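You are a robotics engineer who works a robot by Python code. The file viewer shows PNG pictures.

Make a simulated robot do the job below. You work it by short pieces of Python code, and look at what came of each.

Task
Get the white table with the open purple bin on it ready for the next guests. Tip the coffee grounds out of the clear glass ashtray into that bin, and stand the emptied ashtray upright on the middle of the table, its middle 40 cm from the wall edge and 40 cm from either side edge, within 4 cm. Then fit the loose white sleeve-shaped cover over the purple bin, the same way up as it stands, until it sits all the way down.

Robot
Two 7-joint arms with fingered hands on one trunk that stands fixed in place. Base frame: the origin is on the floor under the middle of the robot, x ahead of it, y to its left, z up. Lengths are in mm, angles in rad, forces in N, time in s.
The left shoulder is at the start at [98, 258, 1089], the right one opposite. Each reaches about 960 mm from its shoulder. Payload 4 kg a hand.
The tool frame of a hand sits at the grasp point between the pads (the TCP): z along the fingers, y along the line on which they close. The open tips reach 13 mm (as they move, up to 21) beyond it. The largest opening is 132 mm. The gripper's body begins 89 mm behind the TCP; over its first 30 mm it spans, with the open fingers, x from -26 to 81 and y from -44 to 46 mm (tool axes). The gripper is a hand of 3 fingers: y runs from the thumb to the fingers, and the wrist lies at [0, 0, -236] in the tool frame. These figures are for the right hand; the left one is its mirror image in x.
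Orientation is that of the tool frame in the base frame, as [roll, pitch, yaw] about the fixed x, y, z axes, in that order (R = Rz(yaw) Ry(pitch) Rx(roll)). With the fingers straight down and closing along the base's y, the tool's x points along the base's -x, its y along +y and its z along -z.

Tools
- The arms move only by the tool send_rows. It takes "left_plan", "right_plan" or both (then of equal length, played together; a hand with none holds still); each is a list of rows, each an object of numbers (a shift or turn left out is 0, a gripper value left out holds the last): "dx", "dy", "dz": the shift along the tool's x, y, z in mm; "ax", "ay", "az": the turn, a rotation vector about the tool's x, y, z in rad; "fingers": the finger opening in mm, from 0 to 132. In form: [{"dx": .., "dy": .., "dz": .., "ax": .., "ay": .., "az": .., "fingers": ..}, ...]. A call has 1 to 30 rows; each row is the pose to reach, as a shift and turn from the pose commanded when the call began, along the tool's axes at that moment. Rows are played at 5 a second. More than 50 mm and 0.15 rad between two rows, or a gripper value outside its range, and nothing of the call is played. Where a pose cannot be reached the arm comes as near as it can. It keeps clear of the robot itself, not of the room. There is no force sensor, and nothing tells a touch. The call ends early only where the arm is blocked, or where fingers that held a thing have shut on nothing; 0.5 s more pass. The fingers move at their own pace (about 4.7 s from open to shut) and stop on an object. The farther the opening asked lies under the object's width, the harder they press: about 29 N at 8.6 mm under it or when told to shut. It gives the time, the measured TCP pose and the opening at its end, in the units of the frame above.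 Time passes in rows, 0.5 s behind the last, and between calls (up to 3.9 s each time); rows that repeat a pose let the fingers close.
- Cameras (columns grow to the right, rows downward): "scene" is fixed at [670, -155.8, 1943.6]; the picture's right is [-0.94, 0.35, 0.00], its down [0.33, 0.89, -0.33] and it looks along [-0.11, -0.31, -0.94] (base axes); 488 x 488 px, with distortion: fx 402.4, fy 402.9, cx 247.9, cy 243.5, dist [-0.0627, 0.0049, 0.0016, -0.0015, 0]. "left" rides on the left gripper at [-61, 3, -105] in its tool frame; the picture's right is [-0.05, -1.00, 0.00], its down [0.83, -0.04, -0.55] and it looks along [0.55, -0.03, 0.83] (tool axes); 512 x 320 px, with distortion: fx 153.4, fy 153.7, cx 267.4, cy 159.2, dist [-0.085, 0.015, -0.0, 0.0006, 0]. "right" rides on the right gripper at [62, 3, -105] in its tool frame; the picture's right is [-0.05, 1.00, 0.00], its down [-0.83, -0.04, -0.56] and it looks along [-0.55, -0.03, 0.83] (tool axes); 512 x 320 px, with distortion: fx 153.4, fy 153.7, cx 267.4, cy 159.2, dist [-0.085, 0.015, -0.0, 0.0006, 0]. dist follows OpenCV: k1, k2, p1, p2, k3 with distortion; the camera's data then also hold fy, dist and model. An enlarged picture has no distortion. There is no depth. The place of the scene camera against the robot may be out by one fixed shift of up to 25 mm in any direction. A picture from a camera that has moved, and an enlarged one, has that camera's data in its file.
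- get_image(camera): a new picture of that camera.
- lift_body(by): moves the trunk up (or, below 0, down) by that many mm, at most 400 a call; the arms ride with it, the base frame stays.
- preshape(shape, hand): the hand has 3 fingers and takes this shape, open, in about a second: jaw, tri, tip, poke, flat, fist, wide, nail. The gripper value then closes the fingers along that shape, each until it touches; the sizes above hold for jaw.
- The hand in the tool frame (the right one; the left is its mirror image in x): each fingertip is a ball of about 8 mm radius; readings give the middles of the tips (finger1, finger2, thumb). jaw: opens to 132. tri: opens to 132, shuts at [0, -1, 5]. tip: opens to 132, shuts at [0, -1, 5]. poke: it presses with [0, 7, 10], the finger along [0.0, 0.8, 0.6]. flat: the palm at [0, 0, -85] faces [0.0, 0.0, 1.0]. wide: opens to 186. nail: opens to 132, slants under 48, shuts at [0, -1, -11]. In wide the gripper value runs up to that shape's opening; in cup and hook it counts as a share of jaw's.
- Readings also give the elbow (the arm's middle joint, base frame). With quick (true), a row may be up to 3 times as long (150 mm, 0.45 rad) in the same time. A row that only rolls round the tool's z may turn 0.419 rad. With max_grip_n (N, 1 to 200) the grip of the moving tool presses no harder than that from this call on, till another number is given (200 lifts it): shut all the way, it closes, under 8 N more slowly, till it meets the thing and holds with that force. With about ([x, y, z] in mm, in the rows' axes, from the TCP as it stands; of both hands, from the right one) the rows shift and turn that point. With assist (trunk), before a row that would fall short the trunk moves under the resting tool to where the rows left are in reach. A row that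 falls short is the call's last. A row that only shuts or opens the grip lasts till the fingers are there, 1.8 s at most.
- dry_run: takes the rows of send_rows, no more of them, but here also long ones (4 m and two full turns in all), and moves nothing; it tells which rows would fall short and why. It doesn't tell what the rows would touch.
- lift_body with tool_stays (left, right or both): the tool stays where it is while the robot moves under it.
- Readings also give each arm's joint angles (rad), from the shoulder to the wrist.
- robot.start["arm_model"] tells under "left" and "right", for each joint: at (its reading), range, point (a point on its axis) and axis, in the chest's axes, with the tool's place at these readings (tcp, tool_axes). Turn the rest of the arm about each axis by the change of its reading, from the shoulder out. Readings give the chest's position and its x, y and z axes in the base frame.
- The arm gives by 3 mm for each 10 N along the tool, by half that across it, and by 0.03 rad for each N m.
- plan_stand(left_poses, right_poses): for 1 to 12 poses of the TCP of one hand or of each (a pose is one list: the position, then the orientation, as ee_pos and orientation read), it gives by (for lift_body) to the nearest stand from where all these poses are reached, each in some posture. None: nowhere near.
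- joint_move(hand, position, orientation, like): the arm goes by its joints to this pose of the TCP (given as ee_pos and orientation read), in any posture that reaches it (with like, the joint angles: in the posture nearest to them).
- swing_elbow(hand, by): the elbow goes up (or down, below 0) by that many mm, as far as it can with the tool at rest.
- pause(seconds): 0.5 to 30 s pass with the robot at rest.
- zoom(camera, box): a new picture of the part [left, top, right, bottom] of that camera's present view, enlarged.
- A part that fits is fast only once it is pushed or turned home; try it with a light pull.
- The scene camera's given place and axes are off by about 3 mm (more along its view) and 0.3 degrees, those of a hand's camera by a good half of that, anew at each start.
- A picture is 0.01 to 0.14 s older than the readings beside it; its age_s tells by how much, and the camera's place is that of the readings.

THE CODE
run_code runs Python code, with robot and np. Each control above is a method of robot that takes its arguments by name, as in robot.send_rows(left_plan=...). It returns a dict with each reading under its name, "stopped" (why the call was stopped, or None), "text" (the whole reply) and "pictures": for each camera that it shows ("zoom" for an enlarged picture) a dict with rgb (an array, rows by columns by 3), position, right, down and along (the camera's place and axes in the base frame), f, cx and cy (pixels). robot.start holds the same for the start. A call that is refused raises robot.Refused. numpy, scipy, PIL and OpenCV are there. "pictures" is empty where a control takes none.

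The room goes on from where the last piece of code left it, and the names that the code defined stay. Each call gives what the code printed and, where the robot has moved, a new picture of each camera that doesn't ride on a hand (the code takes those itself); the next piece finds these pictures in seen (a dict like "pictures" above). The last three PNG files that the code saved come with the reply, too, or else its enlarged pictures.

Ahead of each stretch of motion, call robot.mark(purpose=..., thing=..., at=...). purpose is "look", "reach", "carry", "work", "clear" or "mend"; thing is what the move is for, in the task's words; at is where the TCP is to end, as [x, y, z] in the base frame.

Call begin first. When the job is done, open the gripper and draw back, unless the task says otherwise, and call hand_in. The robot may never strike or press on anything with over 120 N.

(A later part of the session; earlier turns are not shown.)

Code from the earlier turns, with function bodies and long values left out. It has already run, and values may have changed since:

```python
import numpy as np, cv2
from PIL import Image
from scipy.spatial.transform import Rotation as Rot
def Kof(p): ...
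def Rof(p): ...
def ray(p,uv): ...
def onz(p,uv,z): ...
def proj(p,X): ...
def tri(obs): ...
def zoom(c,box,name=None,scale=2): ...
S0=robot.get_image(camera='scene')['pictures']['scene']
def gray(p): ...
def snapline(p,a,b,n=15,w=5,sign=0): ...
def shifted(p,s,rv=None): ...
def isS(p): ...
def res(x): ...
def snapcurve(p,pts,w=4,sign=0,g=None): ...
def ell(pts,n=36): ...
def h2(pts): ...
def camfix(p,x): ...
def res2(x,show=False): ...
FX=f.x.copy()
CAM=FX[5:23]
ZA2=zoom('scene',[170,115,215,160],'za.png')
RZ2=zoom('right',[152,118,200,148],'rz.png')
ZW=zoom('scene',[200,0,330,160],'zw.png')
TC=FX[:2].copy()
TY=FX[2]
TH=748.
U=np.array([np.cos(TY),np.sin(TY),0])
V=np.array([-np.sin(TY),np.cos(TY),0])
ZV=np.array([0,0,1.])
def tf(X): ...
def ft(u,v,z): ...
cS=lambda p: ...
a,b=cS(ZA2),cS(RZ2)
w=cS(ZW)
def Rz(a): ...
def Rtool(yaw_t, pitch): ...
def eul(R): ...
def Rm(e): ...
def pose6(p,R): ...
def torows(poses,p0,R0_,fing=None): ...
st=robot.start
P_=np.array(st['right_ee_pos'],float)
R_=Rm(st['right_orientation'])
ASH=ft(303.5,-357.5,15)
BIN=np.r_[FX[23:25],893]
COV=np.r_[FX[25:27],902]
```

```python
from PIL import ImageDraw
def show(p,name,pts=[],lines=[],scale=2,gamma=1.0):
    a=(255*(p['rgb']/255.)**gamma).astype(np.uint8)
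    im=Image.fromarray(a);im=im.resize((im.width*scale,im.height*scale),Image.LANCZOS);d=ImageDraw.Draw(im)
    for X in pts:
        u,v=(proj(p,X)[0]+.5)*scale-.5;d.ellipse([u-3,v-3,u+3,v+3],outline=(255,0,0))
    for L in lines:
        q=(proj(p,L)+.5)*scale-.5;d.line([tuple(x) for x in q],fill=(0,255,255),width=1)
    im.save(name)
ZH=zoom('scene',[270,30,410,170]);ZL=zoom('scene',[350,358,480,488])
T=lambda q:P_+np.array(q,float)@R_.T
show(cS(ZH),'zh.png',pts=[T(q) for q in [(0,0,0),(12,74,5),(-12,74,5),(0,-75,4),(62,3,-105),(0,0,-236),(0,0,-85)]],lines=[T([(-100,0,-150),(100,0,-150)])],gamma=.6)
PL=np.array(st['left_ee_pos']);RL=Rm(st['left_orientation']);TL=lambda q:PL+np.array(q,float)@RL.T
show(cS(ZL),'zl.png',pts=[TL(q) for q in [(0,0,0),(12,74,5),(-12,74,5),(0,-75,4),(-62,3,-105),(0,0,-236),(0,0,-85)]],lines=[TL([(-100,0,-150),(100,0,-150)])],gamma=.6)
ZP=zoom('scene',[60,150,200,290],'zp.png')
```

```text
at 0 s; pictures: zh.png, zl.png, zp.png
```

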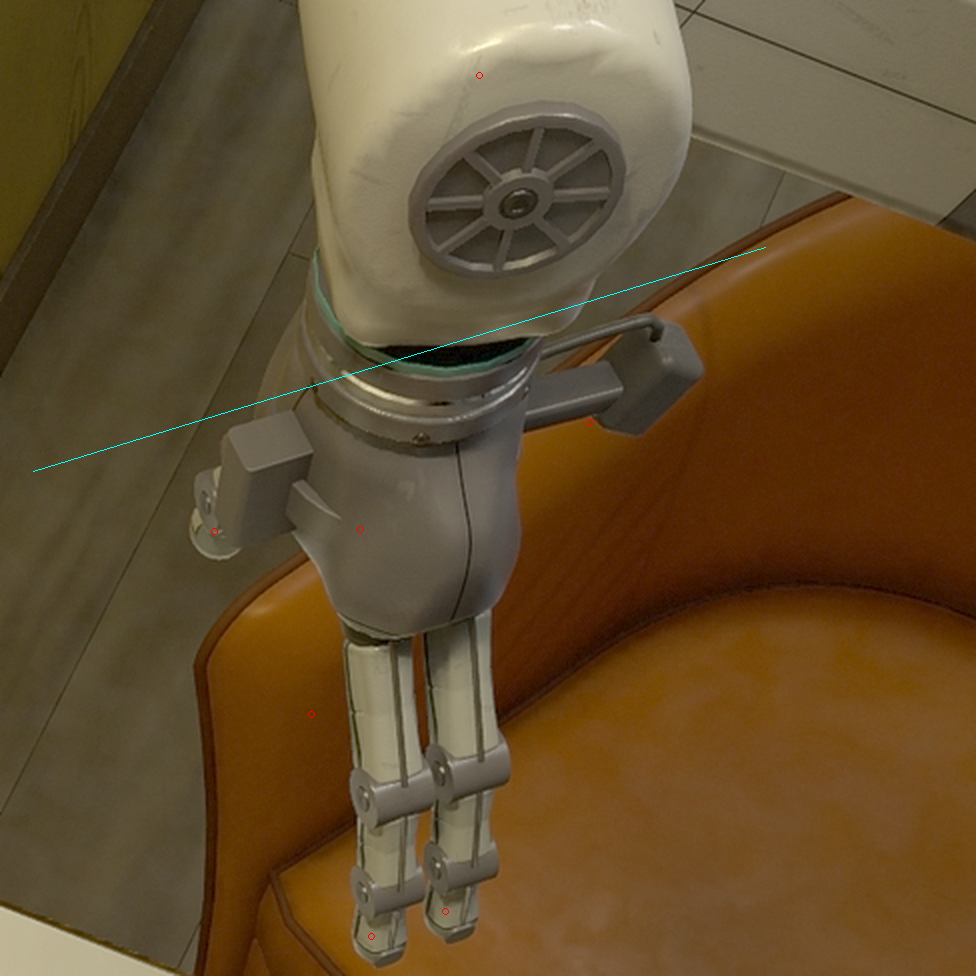

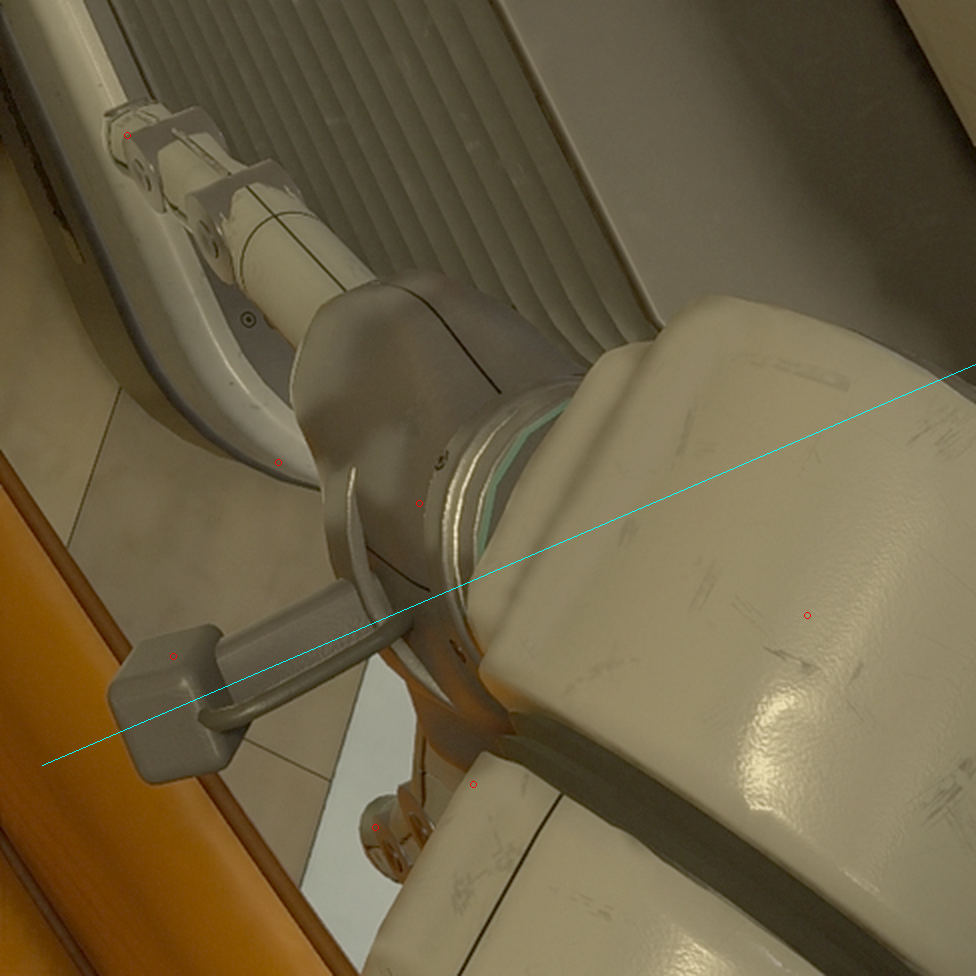

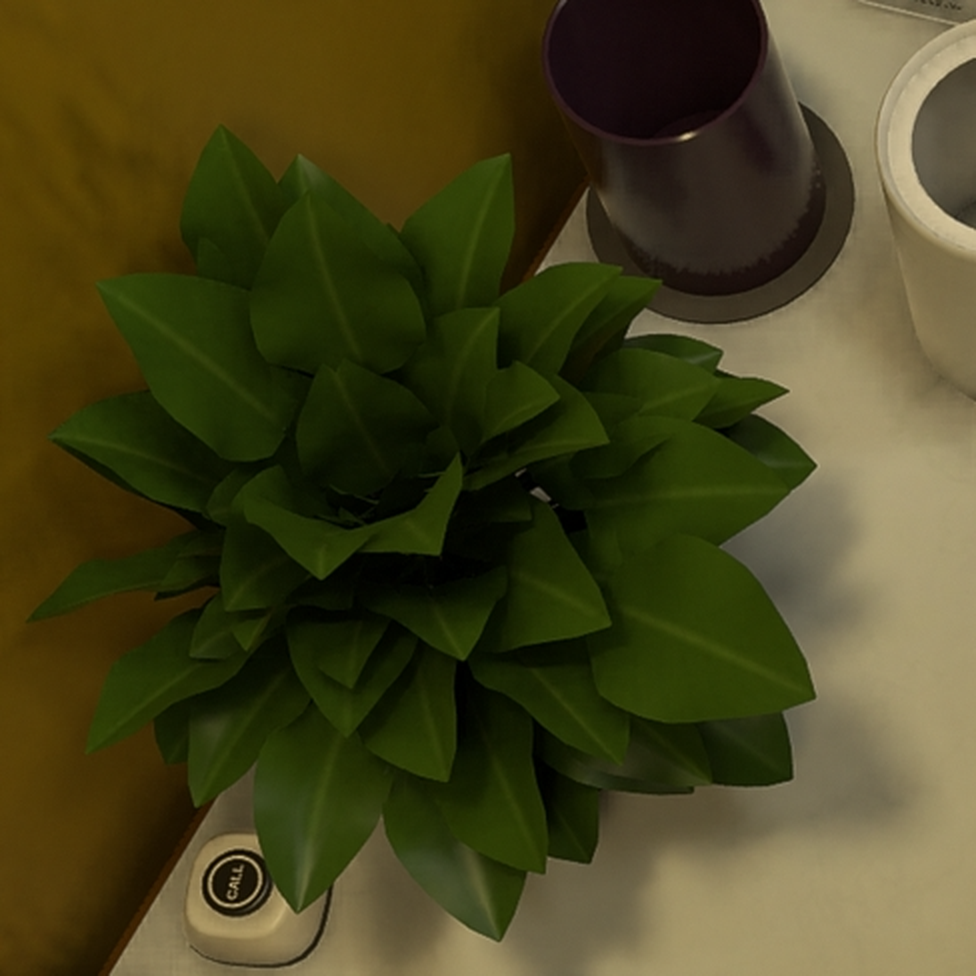

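```python
FL=np.diag([-1,-1,1.])
for flip in [0,1]:
  for ph in [45,50,55,60]:
    R=Rtool(9,ph)@(FL if flip else np.eye(3))
    print(flip,ph,robot.dry_run(right_plan=torows([(ASH+[0,0,100],R),(ASH,R)],P_,R_))['text'].split('right fingertips')[0])
for ph in [30,45,60]:
    R=Rtool(0,ph)@FL
    print('cover',ph,robot.dry_run(right_plan=torows([(COV-[0,0,30],R),(COV+[0,0,140],R),(BIN+[0,0,150],R),(BIN+[0,0,-20],R)],P_,R_))['text'].split('right fingertips')[0])
RZP=zoom('right',[190,155,310,255],'rzp.png')
```

```text
0 45 right hand would fall short: row 2 (row 2: joint 4 at its end (1 is at the shoulder); short by 39.0 mm and 0.0 rad; another posture of the arm reaches the last pose; with assist the robot looks for a place from which the rows are in reach)

0 50 right hand would fall short: row 1, 2 (row 1: joint 1 at its end (1 is at the shoulder); short by 6.0 mm and 0.017 rad; the last pose is in reach with the trunk moved by -50.0 mm; with assist the robot looks for a place from which the rows are in reach)

0 55 right hand would fall short: row 1, 2 (row 1: joint 1 at its end (1 is at the shoulder); short by 23.0 mm and 0.087 rad; the last pose is in reach with the trunk moved by -50.0 mm; with assist the robot looks for a place from which the rows are in reach)

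0 60 right hand would fall short: row 1, 2 (row 1: joint 1 at its end (1 is at the shoulder); short by 45.0 mm and 0.192 rad; the last pose is in reach with the trunk moved by -100.0 mm; with assist the robot looks for a place from which the rows are in reach)

1 45 right hand would fall short: row 2 (row 2: joint 4 at its end (1 is at the shoulder); short by 45.0 mm and 0.0 rad; another posture of the arm reaches the last pose; with assist the robot looks for a place from which the rows are in reach)

1 50 right hand would fall short: row 2 (row 2: joint 1 at its end (1 is at the shoulder); short by 71.0 mm and 0.0 rad; the last pose is in reach with the trunk moved by -50.0 mm; with assist the robot looks for a place from which the rows are in reach)

1 55 right hand would fall short: row 1, 2 (row 1: joint 1 at its end (1 is at the shoulder); short by 27.0 mm and 0.035 rad; the last pose is in reach with the trunk moved by -50.0 mm; with assist the robot looks for a place from which the rows are in reach)

1 60 right hand would fall short: row 1, 2 (row 1: the arm is stretched; short by 56.0 mm and 0.087 rad; the last pose is in reach with the trunk moved by -100.0 mm; with assist the robot looks for a place from which the rows are in reach)

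cover 30 every row is in reach

cover 45 every row is in reach

cover 60 right hand would fall short: row 3, 4 (row 3: the arm is stretched; short by 59.0 mm and 0.0 rad; the last pose is in reach with the trunk moved by -100.0 mm; with assist the robot looks for a place from which the rows are in reach)
at 0 s; pictures: scene, rzp.png
```

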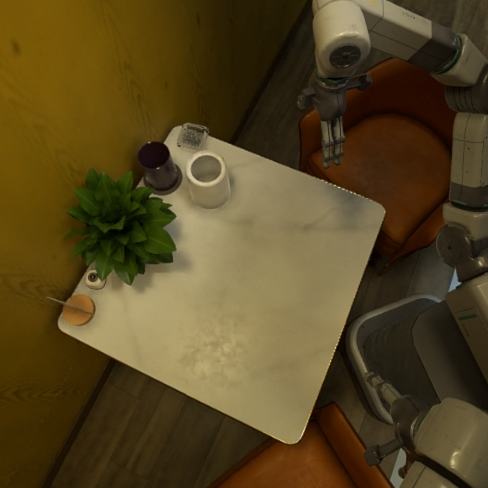

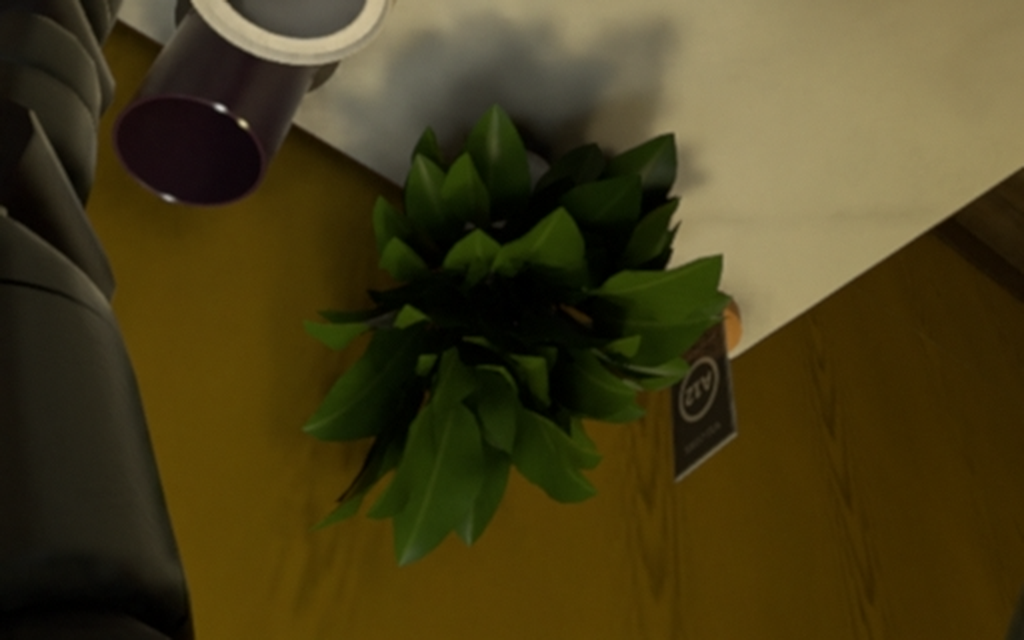

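```python
A=[(222,123),(300,154),(308,192),(511,153),(622,268),(662,282),(722,353),(788,390),(817,465),(787,490),(815,698),(793,778),(96,283),(50,437),(498,308),(460,452),(609,441)]
B=[(303,430),(305,323),(313,528),(402,566),(368,517),(470,546),(378,196),(430,126),(495,104),(675,134),(722,255),(562,207),(418,153),(467,152),(395,236),(640,175)]
for pa in A:
    for pb in B:
        X,e=tri([(cS(ZP),h2(pa)),(cS(RZP),h2(pb))]);t=tf(X)
        if e[0]<1.2 and 50<t[2]<450 and t[0]<430: print(pa,pb,t,round(e[0],2))
for ph in [50,55,60,65]:
    R=Rtool(9,ph)@FL
    print(ph,robot.dry_run(right_plan=torows([(ASH+[0,0,170],R)],P_,R_))['text'].split('right fingertips')[0])
```

```text
(222, 123) (313, 528) [368.922  -6.882 320.33 ] 1.16
(300, 154) (303, 430) [373.241 -28.785 262.252] 0.33
(308, 192) (368, 517) [322.676   5.595 326.938] 0.35
(511, 153) (305, 323) [311.777 -72.415 237.612] 0.28
(662, 282) (378, 196) [260.999 -72.133 164.851] 0.69
(662, 282) (395, 236) [244.421 -59.064 203.626] 0.29
(722, 353) (418, 153) [234.549 -63.51  136.992] 0.21
(788, 390) (467, 152) [189.864 -50.573 164.18 ] 0.12
(817, 465) (495, 104) [181.297 -41.258 114.339] 0.4
(817, 465) (562, 207) [141.832  -7.455 221.425] 0.97
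(787, 490) (495, 104) [196.181 -32.406  92.398] 1.07
(787, 490) (562, 207) [153.678   1.795 205.847] 0.42
(815, 698) (722, 255) [ 95.199  79.749 235.82 ] 0.91
(793, 778) (675, 134) [131.196  83.425  92.012] 0.31
(96, 283) (402, 566) [380.71   65.121 313.819] 0.08
(50, 437) (470, 546) [383.57  116.722 281.983] 0.73
50 every row is in reach

55 right hand would fall short: row 1 (row 1: the arm is stretched; short by 31.0 mm and 0.052 rad; no clear posture reaches the last pose from here; it does with the tool turned by [-0.297, -0.419, 0.0] rad about the base axes; with assist the robot looks for a place from which the rows are in reach)

60 right hand would fall short: row 1 (row 1: the arm is stretched; short by 56.0 mm and 0.087 rad; no clear posture reaches the last pose from here; it does with the tool turned by [-0.297, -0.419, 0.0] rad about the base axes; with assist the robot looks for a place from which the rows are in reach)

65 right hand would fall short: row 1 (row 1: the arm is stretched; short by 92.0 mm and 0.122 rad; no clear posture reaches the last pose from here; with assist the robot looks for a place from which the rows are in reach)
at 0 s; pictures: scene
```

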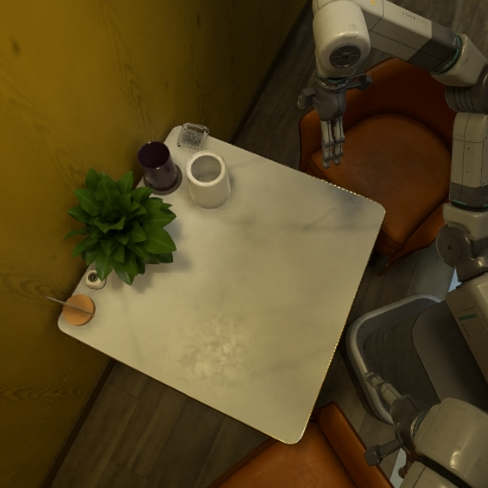

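```python
robot.mark(purpose='reach',thing='clear glass ashtray',at=[float(v) for v in ASH])
st=robot.lift_body(by=-100)
print(st['text'])
R1=robot.get_image(camera='right')['pictures']['right']
show(R1,'r.png',gamma=.8)
```

```text
clock: 1.8
left_ee_pos: [486.7, -12.4, 1162.5]
left_orientation: [3.139, 0.002, 3.14]
left_opening: 131.9
left_shape: jaw
left_fingertips: [[-12.3, 74.3, 4.8], [11.7, 74.6, 4.3], [-0.5, -74.5, 3.7]]
left_joint angles: [2.923, 0.211, -1.628, 1.141, -0.789, 2.018, -0.482]
left_elbow: [366.1, 299.1, 1222.9]
right_ee_pos: [380.3, -553.0, 1163.6]
right_orientation: [-3.141, 0.003, -3.141]
right_opening: 131.9
right_shape: jaw
right_fingertips: [[12.1, 73.8, 5.2], [-11.3, 73.8, 3.9], [0.6, -74.6, 3.5]]
right_joint angles: [0.911, 2.545, -0.298, 1.326, -0.747, 2.018, 1.143]
right_elbow: [62.6, -455.8, 1218.6]
trunk travel left (down, up): [-36.0, 426.0]
chest position: [122.4, -2.1, 975.1]
chest axes: [[0.8947, 0.0008, -0.4466], [0.0, 1.0, 0.0017], [0.4466, -0.0015, 0.8947]]
at 2 s; pictures: scene, r.png
```

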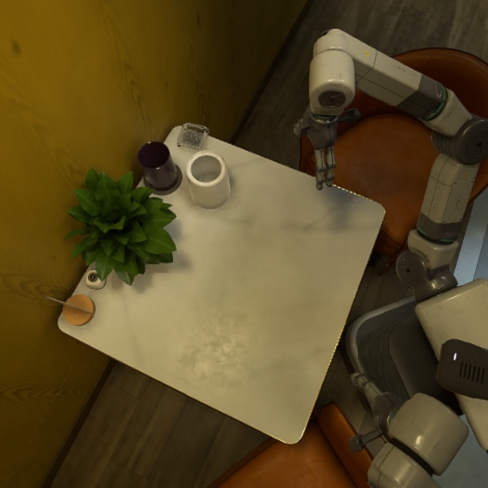

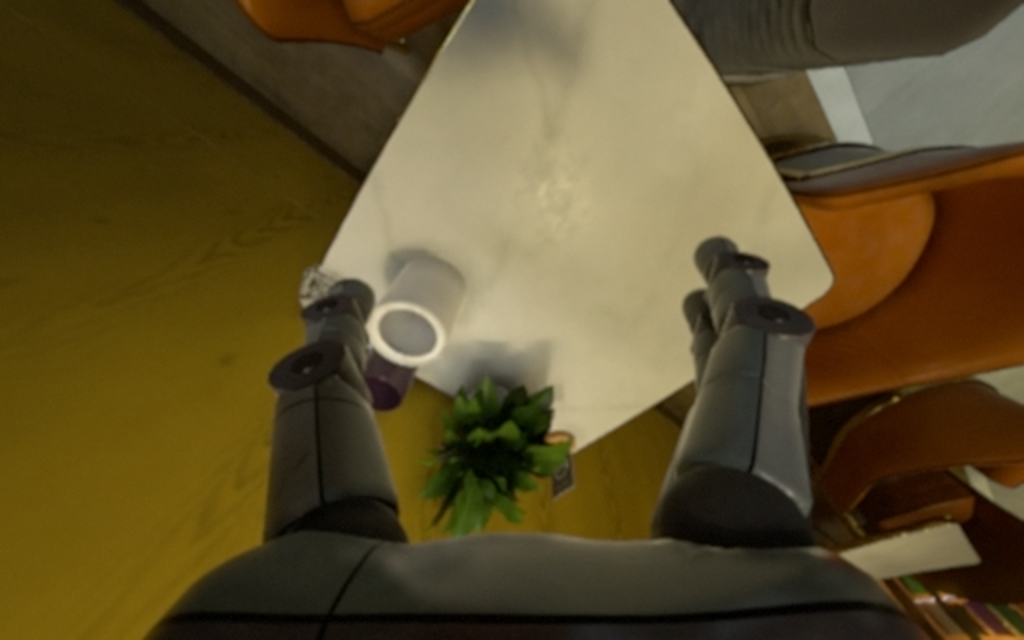

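```python
import warnings;warnings.filterwarnings('ignore')
AM=robot.start['arm_model']['right']
def fk(q,st):
    Rr=np.eye(3);t=np.zeros(3);pts=[]
    for i in range(7):
        p=np.array(AM['point'][i]);a=np.array(AM['axis'][i]);a=a/np.linalg.norm(a)
        pts.append(Rr@p+t)
        Ri=Rot.from_rotvec(a*(q[i]-AM['at'][i])).as_matrix();t=Rr@(p-Ri@p)+t;Rr=Rr@Ri
    Cm=np.array(st['chest axes']).T;c=np.array(st['chest position'])
    return Cm@(Rr@np.array(AM['tcp'])+t)+c,Cm@Rr@np.array(AM['tool_axes']).T,np.array(pts)@Cm.T+c
p,R,pts=fk(st['right_joint angles'],st);print(p,eul(R),pts)
SH=pts[1]
# max reach
q=np.array(st['right_joint angles'])
for j4 in [0.035,0.1,0.2,0.3,0.4,0.6]:
    q[3]=j4;_,_,pp=fk(q,st);print(j4,np.linalg.norm(pp[5]-pp[1]))
def handpts(op):
    S=[];h=op/2+8
    for x,sg in [(12,1),(-12,1),(0,-1)]:
        for a,b,r in [((x,sg*28,-85),(x,sg*(h*.6+22),-40),13),((x,sg*(h*.6+22),-40),(x,sg*h,-8),11)]:
            for s in np.linspace(0,1,6): S.append(np.r_[np.array(a)*(1-s)+np.array(b)*s,r])
        S.append([x,sg*h,5,8])
    for x in(-14,14):
        for y in(-32,0,32):
            for z in(-99,-124):S.append([x,y,z,15])
    S+= [[64,3,-112,20],[45,3,-115,14],[-45,0,-115,22],[0,0,-160,45],[0,0,-205,60],[0,0,-240,65]]
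    return np.array(S,float)
def ashpts():
    c=[(45,-36),(45,36),(36,45),(-36,45),(-45,36),(-45,-36),(-36,-45),(36,-45)];S=[]
    for i in range(8):
        for s in np.linspace(0,1,12,endpoint=False):
            xy=np.array(c[i])*(1-s)+np.array(c[(i+1)%8])*s
            for z in(0,10,20,30):S.append([xy[0],xy[1],z,0])
    for x in np.linspace(-40,40,9):
        for y in np.linspace(-40,40,9):S.append([x,y,0,0])
    return np.array(S,float)
AP=ashpts();bt=tf(BIN);ct=tf(COV)
def dcyl(t,c,r,z0,z1,shell=None):
    d=np.linalg.norm(t[:,:2]-c[:2],axis=1)-r
    if shell: d=np.abs(d+shell/2)-shell/2
    dz=np.maximum(t[:,2]-z1,z0-t[:,2])
    return np.hypot(np.maximum(d,0),np.maximum(dz,0))+np.minimum(np.maximum(d,dz),0)
def clear(S,p,R):
    t=tf(S[:,:3]@R.T+p);r=S[:,3]
    return dict(bin=(dcyl(t,bt,50.3,0,145,3.5)-r).min(),cov=(dcyl(t,ct,65,0,155)-r).min(),wall=(405-t[:,0]-r).min(),plant=(dcyl(t,np.array([265,65]),155,80,340)-r).min(),table=(t[:,2]-r).min())
def Ryaw(y): return Rz(TY+np.radians(y))
def grasp_rel(ph,zg=19,xg=0):
    return np.array([xg,0,zg],float),Ryaw(0).T@Rtool(0,ph)@FL
def pourpose(al,beta,yaw,off,hz):
    d=np.array([np.cos(np.radians(beta)),np.sin(np.radians(beta)),0]);ax=np.cross(ZV,d)
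    RA=Ryaw(yaw)@Rot.from_rotvec(ax*np.radians(al)).as_matrix();lip=d*56+[0,0,28]
    L=BIN+Ryaw(yaw)@d*off+[0,0,hz]
    return L-RA@lip,RA
for ph in [50]:
  g,Rg=grasp_rel(ph)
  for beta,yaw in [(-45,9),(-45,35),(45,9),(45,-10),(45,25)]:
    print('ph',ph,'beta',beta,'yaw',yaw)
    for al,hz in [(0,55),(15,45),(30,38),(45,30),(60,22),(75,14),(90,10),(105,10),(120,10),(135,14)]:
        pA,RA=pourpose(al,beta,yaw,-5,hz);p=pA+RA@g;R=RA@Rg;w=p-236*R[:,2]
        c1=clear(handpts(90),p,R);c2=clear(AP,pA,RA)
        print(al,'reach %.0f'%np.linalg.norm(w-SH),'pitch %.0f'%np.degrees(np.arcsin(-R[2,2])),'bend %.0f'%np.degrees(np.arccos(R[:,2]@(w-SH)/np.linalg.norm(w-SH))),'w',tf(w).round(),{k:(round(c1[k]),round(c2[k])) for k in c1 if k!='table'})
```

```text
[ 376.187 -551.432 1169.612] [-3.139  0.01  -3.139] [[ 154.162 -184.672  959.382]
 [ 154.219 -258.173  959.355]
 [ 117.446 -315.432 1035.156]
 [  60.948 -456.658 1220.584]
 [ 140.09  -516.227 1293.947]
 [ 373.836 -550.924 1405.896]
 [ 374.345 -551.074 1350.914]]
0.035 715.2484167517814
0.1 715.14235458369
0.2 713.5140097193232
0.3 710.1137231320907
0.4 704.9501740218301
0.6 689.3904876643721
ph 50 beta -45 yaw 9
0 reach 654 pitch 50 bend 65 w [ 131. -169.  372.] {'bin': (35, 27), 'cov': (60, 24), 'wall': (105, 74), 'plant': (-9, 10)}
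15 reach 701 pitch 59 bend 78 w [ 171. -198.  398.] {'bin': (29, 24), 'cov': (58, 27), 'wall': (107, 74), 'plant': (-6, 6)}
30 reach 753 pitch 63 bend 91 w [ 218. -232.  413.] {'bin': (27, 23), 'cov': (58, 35), 'wall': (89, 74), 'plant': (-3, 7)}
45 reach 804 pitch 60 bend 102 w [ 268. -268.  412.] {'bin': (25, 20), 'cov': (58, 42), 'wall': (60, 73), 'plant': (4, 10)}
60 reach 854 pitch 51 bend 111 w [ 317. -304.  394.] {'bin': (22, 18), 'cov': (58, 48), 'wall': (22, 64), 'plant': (16, 16)}
75 reach 898 pitch 40 bend 119 w [ 363. -337.  361.] {'bin': (19, 15), 'cov': (59, 54), 'wall': (-24, 54), 'plant': (32, 26)}
90 reach 935 pitch 27 bend 125 w [ 402. -366.  318.] {'bin': (19, 16), 'cov': (62, 62), 'wall': (-63, 44), 'plant': (51, 39)}
105 reach 965 pitch 14 bend 130 w [ 431. -387.  268.] {'bin': (22, 21), 'cov': (66, 71), 'wall': (-93, 31), 'plant': (72, 51)}
120 reach 984 pitch 1 bend 132 w [ 449. -400.  210.] {'bin': (20, 28), 'cov': (71, 78), 'wall': (-111, 19), 'plant': (94, 64)}
135 reach 991 pitch -13 bend 131 w [ 455. -404.  153.] {'bin': (16, 32), 'cov': (76, 85), 'wall': (-116, 9), 'plant': (110, 74)}
ph 50 beta -45 yaw 35
0 reach 676 pitch 50 bend 75 w [ 146. -257.  372.] {'bin': (35, 27), 'cov': (35, 17), 'wall': (94, 78), 'plant': (22, 23)}
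15 reach 731 pitch 59 bend 89 w [ 195. -266.  398.] {'bin': (29, 24), 'cov': (47, 30), 'wall': (97, 77), 'plant': (23, 22)}
30 reach 791 pitch 63 bend 102 w [ 252. -276.  413.] {'bin': (27, 23), 'cov': (63, 42), 'wall': (81, 77), 'plant': (23, 22)}
45 reach 850 pitch 60 bend 114 w [ 312. -287.  412.] {'bin': (25, 20), 'cov': (68, 51), 'wall': (27, 77), 'plant': (26, 23)}
60 reach 906 pitch 51 bend 125 w [ 373. -297.  394.] {'bin': (22, 18), 'cov': (68, 58), 'wall': (-34, 77), 'plant': (30, 25)}
75 reach 955 pitch 40 bend 135 w [ 428. -307.  361.] {'bin': (19, 15), 'cov': (70, 63), 'wall': (-90, 77), 'plant': (36, 28)}
90 reach 997 pitch 27 bend 144 w [ 476. -315.  318.] {'bin': (19, 16), 'cov': (74, 69), 'wall': (-138, 68), 'plant': (45, 34)}
105 reach 1030 pitch 14 bend 150 w [ 511. -322.  268.] {'bin': (22, 21), 'cov': (79, 72), 'wall': (-174, 48), 'plant': (56, 39)}
120 reach 1050 pitch 1 bend 152 w [ 533. -326.  210.] {'bin': (20, 28), 'cov': (84, 75), 'wall': (-196, 21), 'plant': (68, 46)}
135 reach 1058 pitch -13 bend 150 w [ 540. -327.  153.] {'bin': (16, 32), 'cov': (90, 82), 'wall': (-203, -1), 'plant': (80, 54)}
ph 50 beta 45 yaw 9
0 reach 674 pitch 50 bend 66 w [ 144. -254.  372.] {'bin': (26, 27), 'cov': (47, 24), 'wall': (91, 61), 'plant': (77, 96)}
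15 reach 704 pitch 59 bend 74 w [ 174. -213.  398.] {'bin': (23, 24), 'cov': (45, 28), 'wall': (92, 60), 'plant': (70, 95)}
30 reach 739 pitch 63 bend 83 w [ 208. -167.  413.] {'bin': (24, 23), 'cov': (46, 35), 'wall': (88, 56), 'plant': (40, 94)}
45 reach 774 pitch 60 bend 91 w [ 244. -117.  412.] {'bin': (24, 20), 'cov': (46, 42), 'wall': (69, 51), 'plant': (1, 89)}
60 reach 808 pitch 51 bend 98 w [280. -68. 394.] {'bin': (24, 18), 'cov': (47, 48), 'wall': (48, 45), 'plant': (-30, 80)}
75 reach 839 pitch 40 bend 103 w [313. -22. 361.] {'bin': (19, 15), 'cov': (49, 54), 'wall': (27, 38), 'plant': (-59, 70)}
90 reach 867 pitch 27 bend 108 w [341.  17. 318.] {'bin': (17, 16), 'cov': (54, 62), 'wall': (-2, 30), 'plant': (-96, 60)}
105 reach 890 pitch 14 bend 111 w [363.  47. 268.] {'bin': (16, 21), 'cov': (60, 71), 'wall': (-23, 21), 'plant': (-121, 48)}
120 reach 905 pitch 1 bend 113 w [376.  65. 210.] {'bin': (10, 28), 'cov': (67, 78), 'wall': (-36, 12), 'plant': (-109, 38)}
135 reach 912 pitch -13 bend 113 w [379.  70. 153.] {'bin': (5, 32), 'cov': (74, 85), 'wall': (-40, 5), 'plant': (-105, 29)}
ph 50 beta 45 yaw -10
0 reach 654 pitch 50 bend 64 w [ 131. -190.  372.] {'bin': (26, 27), 'cov': (55, 19), 'wall': (96, 74), 'plant': (54, 76)}
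15 reach 700 pitch 59 bend 78 w [ 172. -161.  398.] {'bin': (23, 24), 'cov': (52, 28), 'wall': (96, 74), 'plant': (37, 74)}
30 reach 750 pitch 63 bend 90 w [ 219. -128.  413.] {'bin': (24, 23), 'cov': (52, 38), 'wall': (88, 74), 'plant': (10, 71)}
45 reach 800 pitch 60 bend 100 w [269. -92. 412.] {'bin': (24, 20), 'cov': (52, 45), 'wall': (59, 74), 'plant': (-11, 66)}
60 reach 847 pitch 51 bend 109 w [319. -57. 394.] {'bin': (24, 18), 'cov': (53, 52), 'wall': (20, 65), 'plant': (-30, 60)}
75 reach 890 pitch 40 bend 117 w [366. -25. 361.] {'bin': (19, 15), 'cov': (56, 59), 'wall': (-27, 55), 'plant': (-59, 54)}
90 reach 927 pitch 27 bend 123 w [405.   3. 318.] {'bin': (17, 16), 'cov': (61, 66), 'wall': (-67, 45), 'plant': (-67, 48)}
105 reach 956 pitch 14 bend 127 w [435.  24. 268.] {'bin': (16, 21), 'cov': (69, 73), 'wall': (-97, 32), 'plant': (-45, 41)}
120 reach 974 pitch 1 bend 129 w [453.  36. 210.] {'bin': (10, 28), 'cov': (76, 77), 'wall': (-115, 19), 'plant': (-33, 36)}
135 reach 982 pitch -13 bend 128 w [458.  40. 153.] {'bin': (5, 32), 'cov': (85, 82), 'wall': (-120, 9), 'plant': (-28, 32)}
ph 50 beta 45 yaw 25
0 reach 709 pitch 50 bend 71 w [ 172. -302.  372.] {'bin': (26, 27), 'cov': (47, 33), 'wall': (63, 40), 'plant': (89, 99)}
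15 reach 723 pitch 59 bend 75 w [ 189. -255.  398.] {'bin': (23, 24), 'cov': (46, 36), 'wall': (63, 39), 'plant': (86, 98)}
30 reach 741 pitch 63 bend 80 w [ 208. -201.  413.] {'bin': (24, 23), 'cov': (46, 41), 'wall': (61, 37), 'plant': (67, 98)}
45 reach 759 pitch 60 bend 84 w [ 229. -143.  412.] {'bin': (24, 20), 'cov': (47, 46), 'wall': (57, 34), 'plant': (20, 98)}
60 reach 778 pitch 51 bend 88 w [250. -86. 394.] {'bin': (24, 18), 'cov': (48, 52), 'wall': (51, 31), 'plant': (-27, 96)}
75 reach 796 pitch 40 bend 91 w [270. -33. 361.] {'bin': (19, 15), 'cov': (49, 56), 'wall': (44, 27), 'plant': (-59, 86)}
90 reach 813 pitch 27 bend 94 w [286.  13. 318.] {'bin': (17, 16), 'cov': (52, 62), 'wall': (35, 22), 'plant': (-96, 74)}
105 reach 828 pitch 14 bend 97 w [299.  47. 268.] {'bin': (16, 21), 'cov': (56, 70), 'wall': (26, 17), 'plant': (-139, 60)}
120 reach 838 pitch 1 bend 98 w [306.  68. 210.] {'bin': (10, 28), 'cov': (60, 76), 'wall': (18, 12), 'plant': (-179, 46)}
135 reach 844 pitch -13 bend 98 w [308.  74. 153.] {'bin': (5, 32), 'cov': (65, 84), 'wall': (11, 7), 'plant': (-140, 33)}
at 2 s; pictures: none, as the robot has not moved
```

```python
def pour2(al,beta,hy,off,hz,Rg):
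    _,RA=pourpose(al,beta,0,0,0);z=(RA@Rg)[:,2];az=np.degrees(np.arctan2(z@V,z@U))
    return pourpose(al,beta,hy-az,off,hz)+(hy-az+beta,)
for ph in [45,50]:
  g,Rg=grasp_rel(ph)
  for beta,yaw in [(-45,15),(-45,40),(45,15),(45,40)]:
    print('ph',ph,'beta',beta,'yaw',yaw)
    for al,hz in [(0,45),(15,38),(30,30),(45,24),(60,18),(75,12),(90,10),(105,10),(120,10),(135,14)]:
        pA,RA,dirn=pour2(al,beta,yaw,-5,hz,Rg);p=pA+RA@g;R=RA@Rg;w=p-236*R[:,2]
        c1=clear(handpts(90),p,R);c2=clear(AP,pA,RA)
        print(al,'dir %.0f'%dirn,'reach %.0f'%np.linalg.norm(w-SH),'pitch %.0f'%np.degrees(np.arcsin(-R[2,2])),'bend %.0f'%np.degrees(np.arccos(R[:,2]@(w-SH)/np.linalg.norm(w-SH))),'w',tf(w).round(),{k:(round(c1[k]),round(c2[k])) for k in c1 if k!='table'})
```

```text
17), 'cov': (38, 21), 'wall': (80, 53), 'plant': (82, 98)}
15 dir 74 reach 714 pitch 54 bend 71 w [ 180. -276.  381.] {'bin': (15, 17), 'cov': (42, 36), 'wall': (55, 34), 'plant': (90, 99)}
30 dir 96 reach 756 pitch 60 bend 76 w [ 221. -269.  399.] {'bin': (15, 15), 'cov': (54, 64), 'wall': (18, 11), 'plant': (102, 101)}
45 dir 121 reach 772 pitch 59 bend 75 w [ 238. -256.  404.] {'bin': (17, 15), 'cov': (72, 93), 'wall': (-8, -10), 'plant': (85, 100)}
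60 dir 141 reach 751 pitch 52 bend 69 w [ 221. -244.  393.] {'bin': (19, 15), 'cov': (72, 100), 'wall': (-6, -8), 'plant': (71, 95)}
75 dir 153 reach 710 pitch 42 bend 58 w [ 185. -239.  366.] {'bin': (18, 14), 'cov': (66, 101), 'wall': (13, 6), 'plant': (68, 73)}
90 dir 160 reach 665 pitch 30 bend 46 w [ 146. -239.  329.] {'bin': (18, 16), 'cov': (58, 98), 'wall': (37, 24), 'plant': (63, 57)}
105 dir 163 reach 624 pitch 17 bend 33 w [ 112. -239.  282.] {'bin': (16, 21), 'cov': (39, 92), 'wall': (60, 40), 'plant': (50, 44)}
120 dir 165 reach 597 pitch 5 bend 24 w [  88. -238.  227.] {'bin': (12, 28), 'cov': (5, 82), 'wall': (66, 45), 'plant': (40, 36)}
135 dir 165 reach 587 pitch -8 bend 26 w [  77. -234.  170.] {'bin': (8, 32), 'cov': (-40, 69), 'wall': (74, 49), 'plant': (32, 30)}
ph 45 beta 45 yaw 40
0 dir 85 reach 739 pitch 45 bend 75 w [ 197. -349.  348.] {'bin': (16, 17), 'cov': (46, 45), 'wall': (36, 23), 'plant': (98, 101)}
15 dir 99 reach 777 pitch 54 bend 81 w [ 234. -330.  381.] {'bin': (15, 17), 'cov': (57, 66), 'wall': (12, 7), 'plant': (106, 102)}
30 dir 121 reach 808 pitch 60 bend 84 w [ 268. -307.  399.] {'bin': (15, 15), 'cov': (76, 95), 'wall': (-14, -12), 'plant': (115, 100)}
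45 dir 146 reach 816 pitch 59 bend 83 w [ 278. -288.  404.] {'bin': (17, 15), 'cov': (87, 104), 'wall': (-20, -16), 'plant': (99, 96)}
60 dir 166 reach 793 pitch 52 bend 78 w [ 258. -284.  393.] {'bin': (19, 15), 'cov': (90, 105), 'wall': (-2, -10), 'plant': (94, 69)}
75 dir 178 reach 756 pitch 42 bend 71 w [ 223. -295.  366.] {'bin': (18, 14), 'cov': (86, 106), 'wall': (25, 14), 'plant': (70, 52)}
90 dir 185 reach 718 pitch 30 bend 64 w [ 187. -311.  329.] {'bin': (18, 16), 'cov': (70, 108), 'wall': (38, 37), 'plant': (56, 44)}
105 dir 188 reach 685 pitch 17 bend 59 w [ 157. -326.  282.] {'bin': (16, 21), 'cov': (39, 106), 'wall': (42, 42), 'plant': (51, 41)}
120 dir 190 reach 663 pitch 5 bend 56 w [ 135. -335.  227.] {'bin': (12, 28), 'cov': (5, 99), 'wall': (48, 45), 'plant': (51, 41)}
135 dir 190 reach 653 pitch -8 bend 57 w [ 123. -336.  170.] {'bin': (8, 32), 'cov': (-27, 81), 'wall': (56, 49), 'plant': (52, 41)}
ph 50 beta -45 yaw 15
0 dir -30 reach 652 pitch 50 bend 65 w [ 131. -190.  362.] {'bin': (25, 17), 'cov': (51, 17), 'wall': (103, 75), 'plant': (-3, 11)}
15 dir -47 reach 697 pitch 59 bend 75 w [ 171. -167.  391.] {'bin': (22, 17), 'cov': (53, 26), 'wall': (93, 69), 'plant': (-17, -2)}
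30 dir -74 reach 739 pitch 63 bend 79 w [ 210. -153.  405.] {'bin': (19, 15), 'cov': (57, 55), 'wall': (45, 33), 'plant': (-14, -18)}
45 dir -101 reach 753 pitch 60 bend 76 w [ 224. -162.  406.] {'bin': (19, 15), 'cov': (69, 89), 'wall': (9, 6), 'plant': (-25, 6)}
60 dir -119 reach 732 pitch 51 bend 67 w [ 206. -184.  390.] {'bin': (18, 15), 'cov': (71, 96), 'wall': (2, -4), 'plant': (-9, 16)}
75 dir -129 reach 693 pitch 40 bend 55 w [ 172. -206.  359.] {'bin': (17, 14), 'cov': (66, 96), 'wall': (10, 0), 'plant': (13, 25)}
90 dir -134 reach 652 pitch 27 bend 42 w [ 137. -225.  318.] {'bin': (19, 16), 'cov': (57, 92), 'wall': (25, 11), 'plant': (35, 33)}
105 dir -137 reach 620 pitch 14 bend 30 w [ 108. -241.  268.] {'bin': (22, 21), 'cov': (32, 84), 'wall': (44, 22), 'plant': (52, 40)}
120 dir -138 reach 602 pitch 1 bend 25 w [  91. -252.  210.] {'bin': (20, 28), 'cov': (-5, 73), 'wall': (61, 33), 'plant': (55, 48)}
135 dir -137 reach 602 pitch -13 bend 31 w [  87. -260.  153.] {'bin': (16, 32), 'cov': (-55, 62), 'wall': (73, 44), 'plant': (58, 57)}
ph 50 beta -45 yaw 40
0 dir -5 reach 683 pitch 50 bend 77 w [ 153. -273.  362.] {'bin': (25, 17), 'cov': (21, 7), 'wall': (91, 78), 'plant': (30, 28)}
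15 dir -22 reach 711 pitch 59 bend 83 w [ 180. -236.  391.] {'bin': (22, 17), 'cov': (58, 22), 'wall': (103, 76), 'plant': (7, 12)}
30 dir -49 reach 740 pitch 63 bend 85 w [ 209. -206.  405.] {'bin': (19, 15), 'cov': (52, 32), 'wall': (86, 63), 'plant': (-12, -1)}
45 dir -76 reach 756 pitch 60 bend 83 w [ 226. -208.  406.] {'bin': (19, 15), 'cov': (57, 61), 'wall': (39, 29), 'plant': (5, -6)}
60 dir -94 reach 748 pitch 51 bend 76 w [ 219. -236.  390.] {'bin': (18, 15), 'cov': (59, 79), 'wall': (17, 14), 'plant': (20, 17)}
75 dir -104 reach 725 pitch 40 bend 69 w [ 197. -270.  359.] {'bin': (17, 14), 'cov': (53, 80), 'wall': (15, 8), 'plant': (44, 32)}
90 dir -109 reach 701 pitch 27 bend 62 w [ 174. -303.  318.] {'bin': (19, 16), 'cov': (47, 77), 'wall': (20, 10), 'plant': (58, 42)}
105 dir -112 reach 682 pitch 14 bend 58 w [ 154. -329.  268.] {'bin': (22, 21), 'cov': (39, 70), 'wall': (29, 15), 'plant': (61, 52)}
120 dir -113 reach 674 pitch 1 bend 57 w [ 143. -347.  210.] {'bin': (20, 28), 'cov': (14, 62), 'wall': (37, 21), 'plant': (65, 65)}
135 dir -112 reach 679 pitch -13 bend 60 w [ 143. -355.  153.] {'bin': (16, 32), 'cov': (3, 55), 'wall': (44, 26), 'plant': (70, 75)}
ph 50 beta 45 yaw 15
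0 dir 60 reach 683 pitch 50 bend 67 w [ 153. -273.  362.] {'bin': (16, 17), 'cov': (40, 21), 'wall': (81, 53), 'plant': (82, 98)}
15 dir 77 reach 734 pitch 59 bend 76 w [ 199. -272.  391.] {'bin': (16, 17), 'cov': (44, 39), 'wall': (50, 31), 'plant': (92, 99)}
30 dir 104 reach 776 pitch 63 bend 80 w [ 240. -265.  405.] {'bin': (16, 15), 'cov': (60, 75), 'wall': (7, 2), 'plant': (102, 102)}
45 dir 131 reach 782 pitch 60 bend 76 w [ 248. -250.  406.] {'bin': (18, 15), 'cov': (76, 99), 'wall': (-14, -13), 'plant': (81, 99)}
60 dir 149 reach 751 pitch 51 bend 68 w [ 221. -240.  390.] {'bin': (20, 15), 'cov': (75, 103), 'wall': (-6, -6), 'plant': (69, 87)}
75 dir 159 reach 704 pitch 40 bend 56 w [ 181. -238.  359.] {'bin': (17, 14), 'cov': (68, 103), 'wall': (14, 9), 'plant': (68, 67)}
90 dir 164 reach 658 pitch 27 bend 43 w [ 140. -239.  318.] {'bin': (17, 16), 'cov': (57, 101), 'wall': (39, 28), 'plant': (61, 54)}
105 dir 167 reach 619 pitch 14 bend 30 w [ 108. -240.  268.] {'bin': (16, 21), 'cov': (31, 95), 'wall': (58, 42), 'plant': (50, 43)}
120 dir 168 reach 596 pitch 1 bend 23 w [  87. -239.  210.] {'bin': (10, 28), 'cov': (-5, 85), 'wall': (65, 45), 'plant': (41, 36)}
135 dir 167 reach 591 pitch -13 bend 29 w [  80. -234.  153.] {'bin': (5, 32), 'cov': (-55, 71), 'wall': (72, 49), 'plant': (34, 30)}
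ph 50 beta 45 yaw 40
0 dir 85 reach 750 pitch 50 bend 78 w [ 208. -339.  362.] {'bin': (16, 17), 'cov': (47, 45), 'wall': (36, 23), 'plant': (97, 101)}
15 dir 102 reach 791 pitch 59 bend 84 w [ 250. -319.  391.] {'bin': (16, 17), 'cov': (60, 70), 'wall': (8, 4), 'plant': (107, 102)}
30 dir 129 reach 823 pitch 63 bend 86 w [ 284. -295.  405.] {'bin': (16, 15), 'cov': (81, 101), 'wall': (-20, -15), 'plant': (111, 99)}
45 dir 156 reach 821 pitch 60 bend 83 w [ 285. -278.  406.] {'bin': (18, 15), 'cov': (93, 105), 'wall': (-21, -23), 'plant': (93, 88)}
60 dir 174 reach 791 pitch 51 bend 77 w [ 257. -281.  390.] {'bin': (20, 15), 'cov': (93, 106), 'wall': (1, -11), 'plant': (85, 61)}
75 dir 184 reach 750 pitch 40 bend 70 w [ 219. -296.  359.] {'bin': (17, 14), 'cov': (88, 107), 'wall': (29, 13), 'plant': (65, 48)}
90 dir 189 reach 712 pitch 27 bend 63 w [ 183. -314.  318.] {'bin': (17, 16), 'cov': (62, 108), 'wall': (35, 33), 'plant': (55, 43)}
105 dir 192 reach 682 pitch 14 bend 58 w [ 154. -328.  268.] {'bin': (16, 21), 'cov': (31, 104), 'wall': (40, 42), 'plant': (51, 42)}
120 dir 193 reach 663 pitch 1 bend 56 w [ 134. -336.  210.] {'bin': (10, 28), 'cov': (-3, 97), 'wall': (47, 45), 'plant': (53, 42)}
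135 dir 192 reach 657 pitch -13 bend 59 w [ 126. -335.  153.] {'bin': (5, 32), 'cov': (-30, 80), 'wall': (55, 49), 'plant': (55, 42)}
at 2 s; pictures: none, as the robot has not moved
```

```python
from scipy.spatial.transform import Slerp
from math import comb
def cur(): return np.array(st['right_ee_pos'],float),Rm(st['right_orientation'])
def bez(pts,s):
    n=len(pts)-1;return sum(comb(n,i)*s**i*(1-s)**(n-i)*np.array(p,float) for i,p in enumerate(pts))
def resample(dense,step=40,astep=.12,ramp=2):
    c=[0]
    for (p,R),(p2,R2) in zip(dense[:-1],dense[1:]):
        c.append(c[-1]+max(np.linalg.norm(p2-p)/step,Rot.from_matrix(R.T@R2).magnitude()/astep,1e-6))
    c=np.array(c);n=1
    while True:
        w=np.array([min(1,(i+1)/(ramp+1),(n-i)/(ramp+1)) for i in range(n)])
        if w.sum()>=c[-1]:break
        n+=1
    s=np.minimum(np.cumsum(w)/w.sum()*c[-1],c[-1]);P=np.array([d[0] for d in dense]);sl=Slerp(c,Rot.from_matrix([d[1] for d in dense]))
    return [(np.array([np.interp(x,c,P[:,k]) for k in range(3)]),sl(x).as_matrix()) for x in s]
def bezdense(pts,Ra,Rb,n=60):
    sl=Slerp([0,1],Rot.from_matrix([Ra,Rb]));return [(bez(pts,s),sl(s).as_matrix()) for s in np.linspace(0,1,n)]
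def minclear(poses,S):
    cs=[clear(S,p,R) for p,R in poses];return {k:round(min(c[k] for c in cs),1) for k in cs[0]}
def dry(poses,fing=None):
    p,R=cur();return robot.dry_run(right_plan=torows(poses,p,R,fing))['text'].split('right fingertips')[0].strip()
def go(poses,fing=None,**kw):
    global st
    p,R=cur();st=robot.send_rows(right_plan=torows(poses,p,R,fing),**kw);p,R=cur()
    print('stopped',st['stopped'],'t',st['clock'],'tcp',tf(p),'err',tf(p)-tf(poses[-1][0]),'rerr',Rot.from_matrix(poses[-1][1].T@R).as_rotvec(),'open',st['right_opening'])
    print(st['right_joint angles'],st['right_fingertips'],'elbow',tf(st['right_elbow']),'chest',st['chest position'])
    return st
p,R=cur();Rpre=Rtool(9,42)@FL;pre=ft(303.5,-357.5,19)-85*Rpre[:,2]
path=resample(bezdense([p,ft(-20,-350,330),pre-110*Rpre[:,2],pre],R,Rpre),45)
print(len(path),minclear(path,handpts(132)));d=dry(path);print(d)
if d.startswith('every'):
    robot.mark(purpose='reach',thing='clear glass ashtray',at=[float(v) for v in ASH])
    go(path,118)
    R2=robot.get_image(camera='right')['pictures']['right'];show(R2,'r.png',gamma=.8)
    c=proj(R2,ASH)[0];RZ3=zoom('right',[int(c[0]-64),int(c[1]-40),int(c[0]+64),int(c[1]+40)]);show(RZ3,'rz.png',gamma=.8)
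```

```text
15 {'bin': np.float64(84.3), 'cov': np.float64(17.2), 'wall': np.float64(140.6), 'plant': np.float64(194.5), 'table': np.float64(55.6)}
every row is in reach
stopped None t 6.0 tcp [ 243.287 -366.007   75.6  ] err [ 2.177  1.375 -0.276] rerr [ 0.001  0.005 -0.006] open 117.3
[1.382, 1.885, -1.197, 1.086, -1.086, 0.62, 1.295] [[12.0, 67.0, 4.6], [-11.9, 67.4, 5.2], [0.0, -68.1, 4.5]] elbow [-308.969 -424.884  266.   ] chest [123.8, -2.9, 975.0]
at 6 s; pictures: scene, r.png, rz.png
```

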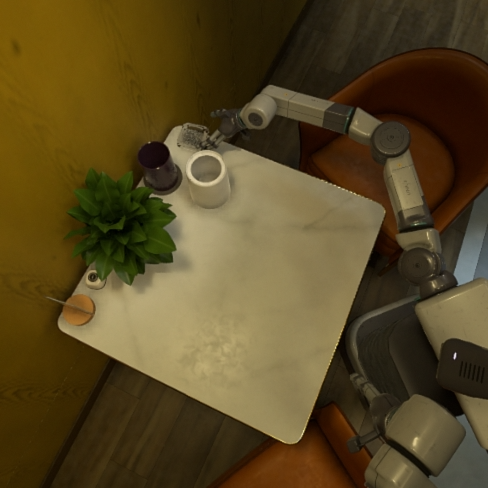

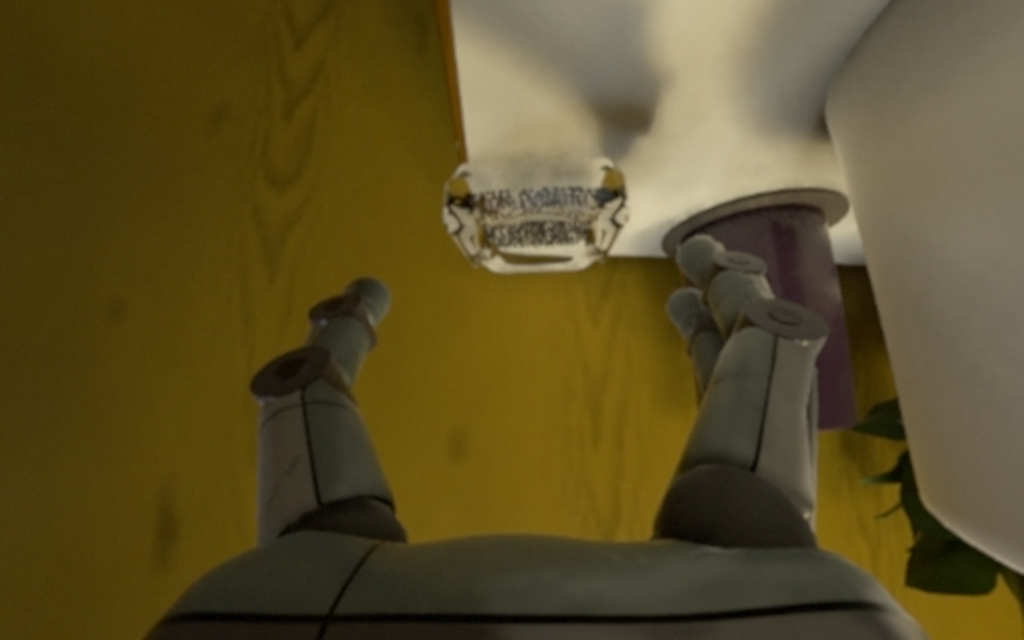

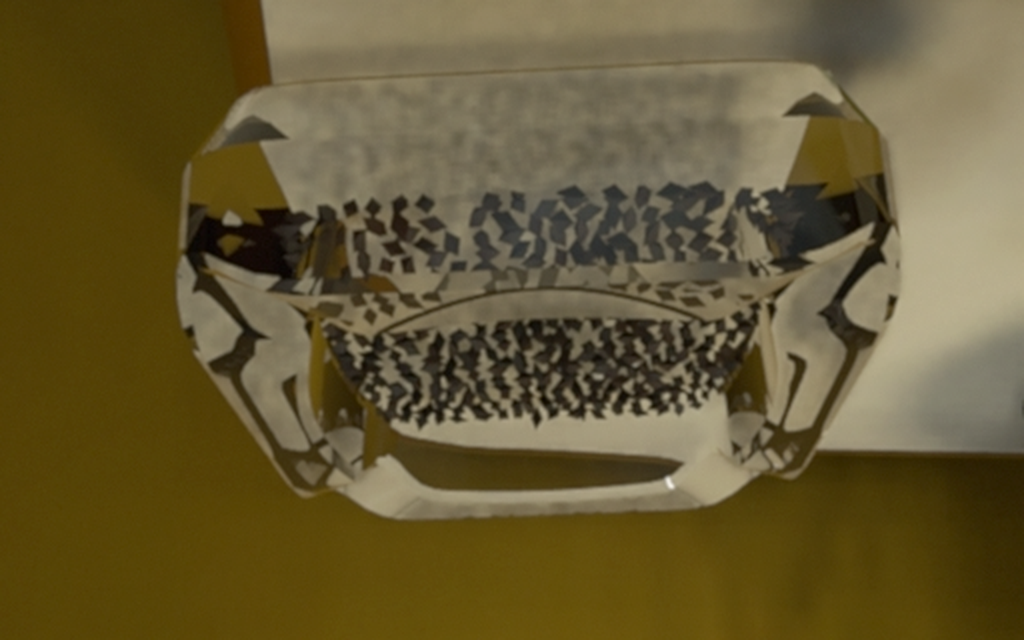

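```python
a,b,c=cS(ZA2),cS(RZ2),RZ3
for obs in [[(a,(385,167)),(b,(246,438)),(c,(303,497))],[(a,(288,208)),(c,(395,519))],[(a,(160,522)),(c,(712,507))],[(a,(750,248)),(b,(305,200)),(c,(182,328))],[(b,(460,143)),(c,(255,87))],[(b,(770,300)),(c,(815,63))]]:
    X,e=tri([(p,h2(uv)) for p,uv in obs]);print(tf(X),np.round(e,1))
for z in [-3,0,3]:
    print(z,[tf(onz(c,h2(p),TH+z)) for p in [(255,87),(815,63),(262,5),(272,82),(226,5),(236,92),(830,450),(1020,453)]])
RZ4=zoom('right',[320,80,440,155]);
def circ(c,r,z,n=73): s=np.linspace(0,2*np.pi,n);return np.c_[c[0]+r*np.cos(s),c[1]+r*np.sin(s),np.full(n,z)]
show(RZ4,'rz4.png',lines=[circ(BIN,66,748),circ(BIN,66,751)],gamma=.8)
def ashlines(pA,RA,hs=(0,30),a=45,b=33):
    c=[(a,-b),(a,b),(b,a),(-b,a),(-a,b),(-a,-b),(-b,-a),(b,-a),(a,-b)]
    return [np.array([[x,y,z] for x,y in c])@RA.T+pA for z in hs]
show(RZ3,'rz.png',lines=ashlines(ft(303.5,-357.5,0),Ryaw(9)),gamma=.8)
ZS2=zoom('scene',[170,100,250,180]);p,R=cur()
show(cS(ZS2),'zs.png',lines=ashlines(ft(303.5,-357.5,0),Ryaw(9)),pts=[p+R@np.array(t) for t in st['right_fingertips']],gamma=.7)
```

```text
[ 342.488 -394.871   30.324] [0.8 0.1 0.7]
[ 351.573 -378.621   32.56 ] [2.1 2.1]
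[ 341.75  -316.977   33.174] [2.4 2.4]
[ 282.752 -407.618   25.857] [1.3 0.6 0.9]
[ 267.323 -395.007   -0.93 ] [0.5 0.5]
[ 252.085 -326.327    3.938] [1. 1.]
-3 [array([ 270.479, -395.763,   -3.   ]), array([ 259.703, -322.215,   -3.   ]), array([ 255.299, -393.355,   -3.   ]), array([ 269.288, -393.437,   -3.   ]), array([ 255.667, -397.639,   -3.   ]), array([ 271.705, -398.378,   -3.   ]), array([ 400.81 , -265.085,   -3.   ]), array([ 401.021, -213.02 ,   -3.   ])]
0 [array([ 266.304, -395.321,    0.   ]), array([ 255.837, -323.885,    0.   ]), array([ 251.56 , -392.982,    0.   ]), array([ 265.147, -393.062,    0.   ]), array([ 251.917, -397.144,    0.   ]), array([ 267.494, -397.861,    0.   ]), array([ 392.894, -268.394,    0.   ]), array([ 393.098, -217.824,    0.   ])]
3 [array([ 262.128, -394.879,    3.   ]), array([ 251.971, -325.554,    3.   ]), array([ 247.82 , -392.609,    3.   ]), array([ 261.006, -392.687,    3.   ]), array([ 248.167, -396.648,    3.   ]), array([ 263.284, -397.344,    3.   ]), array([ 384.977, -271.704,    3.   ]), array([ 385.176, -222.628,    3.   ])]
at 6 s; pictures: rz4.png, rz.png, zs.png
```

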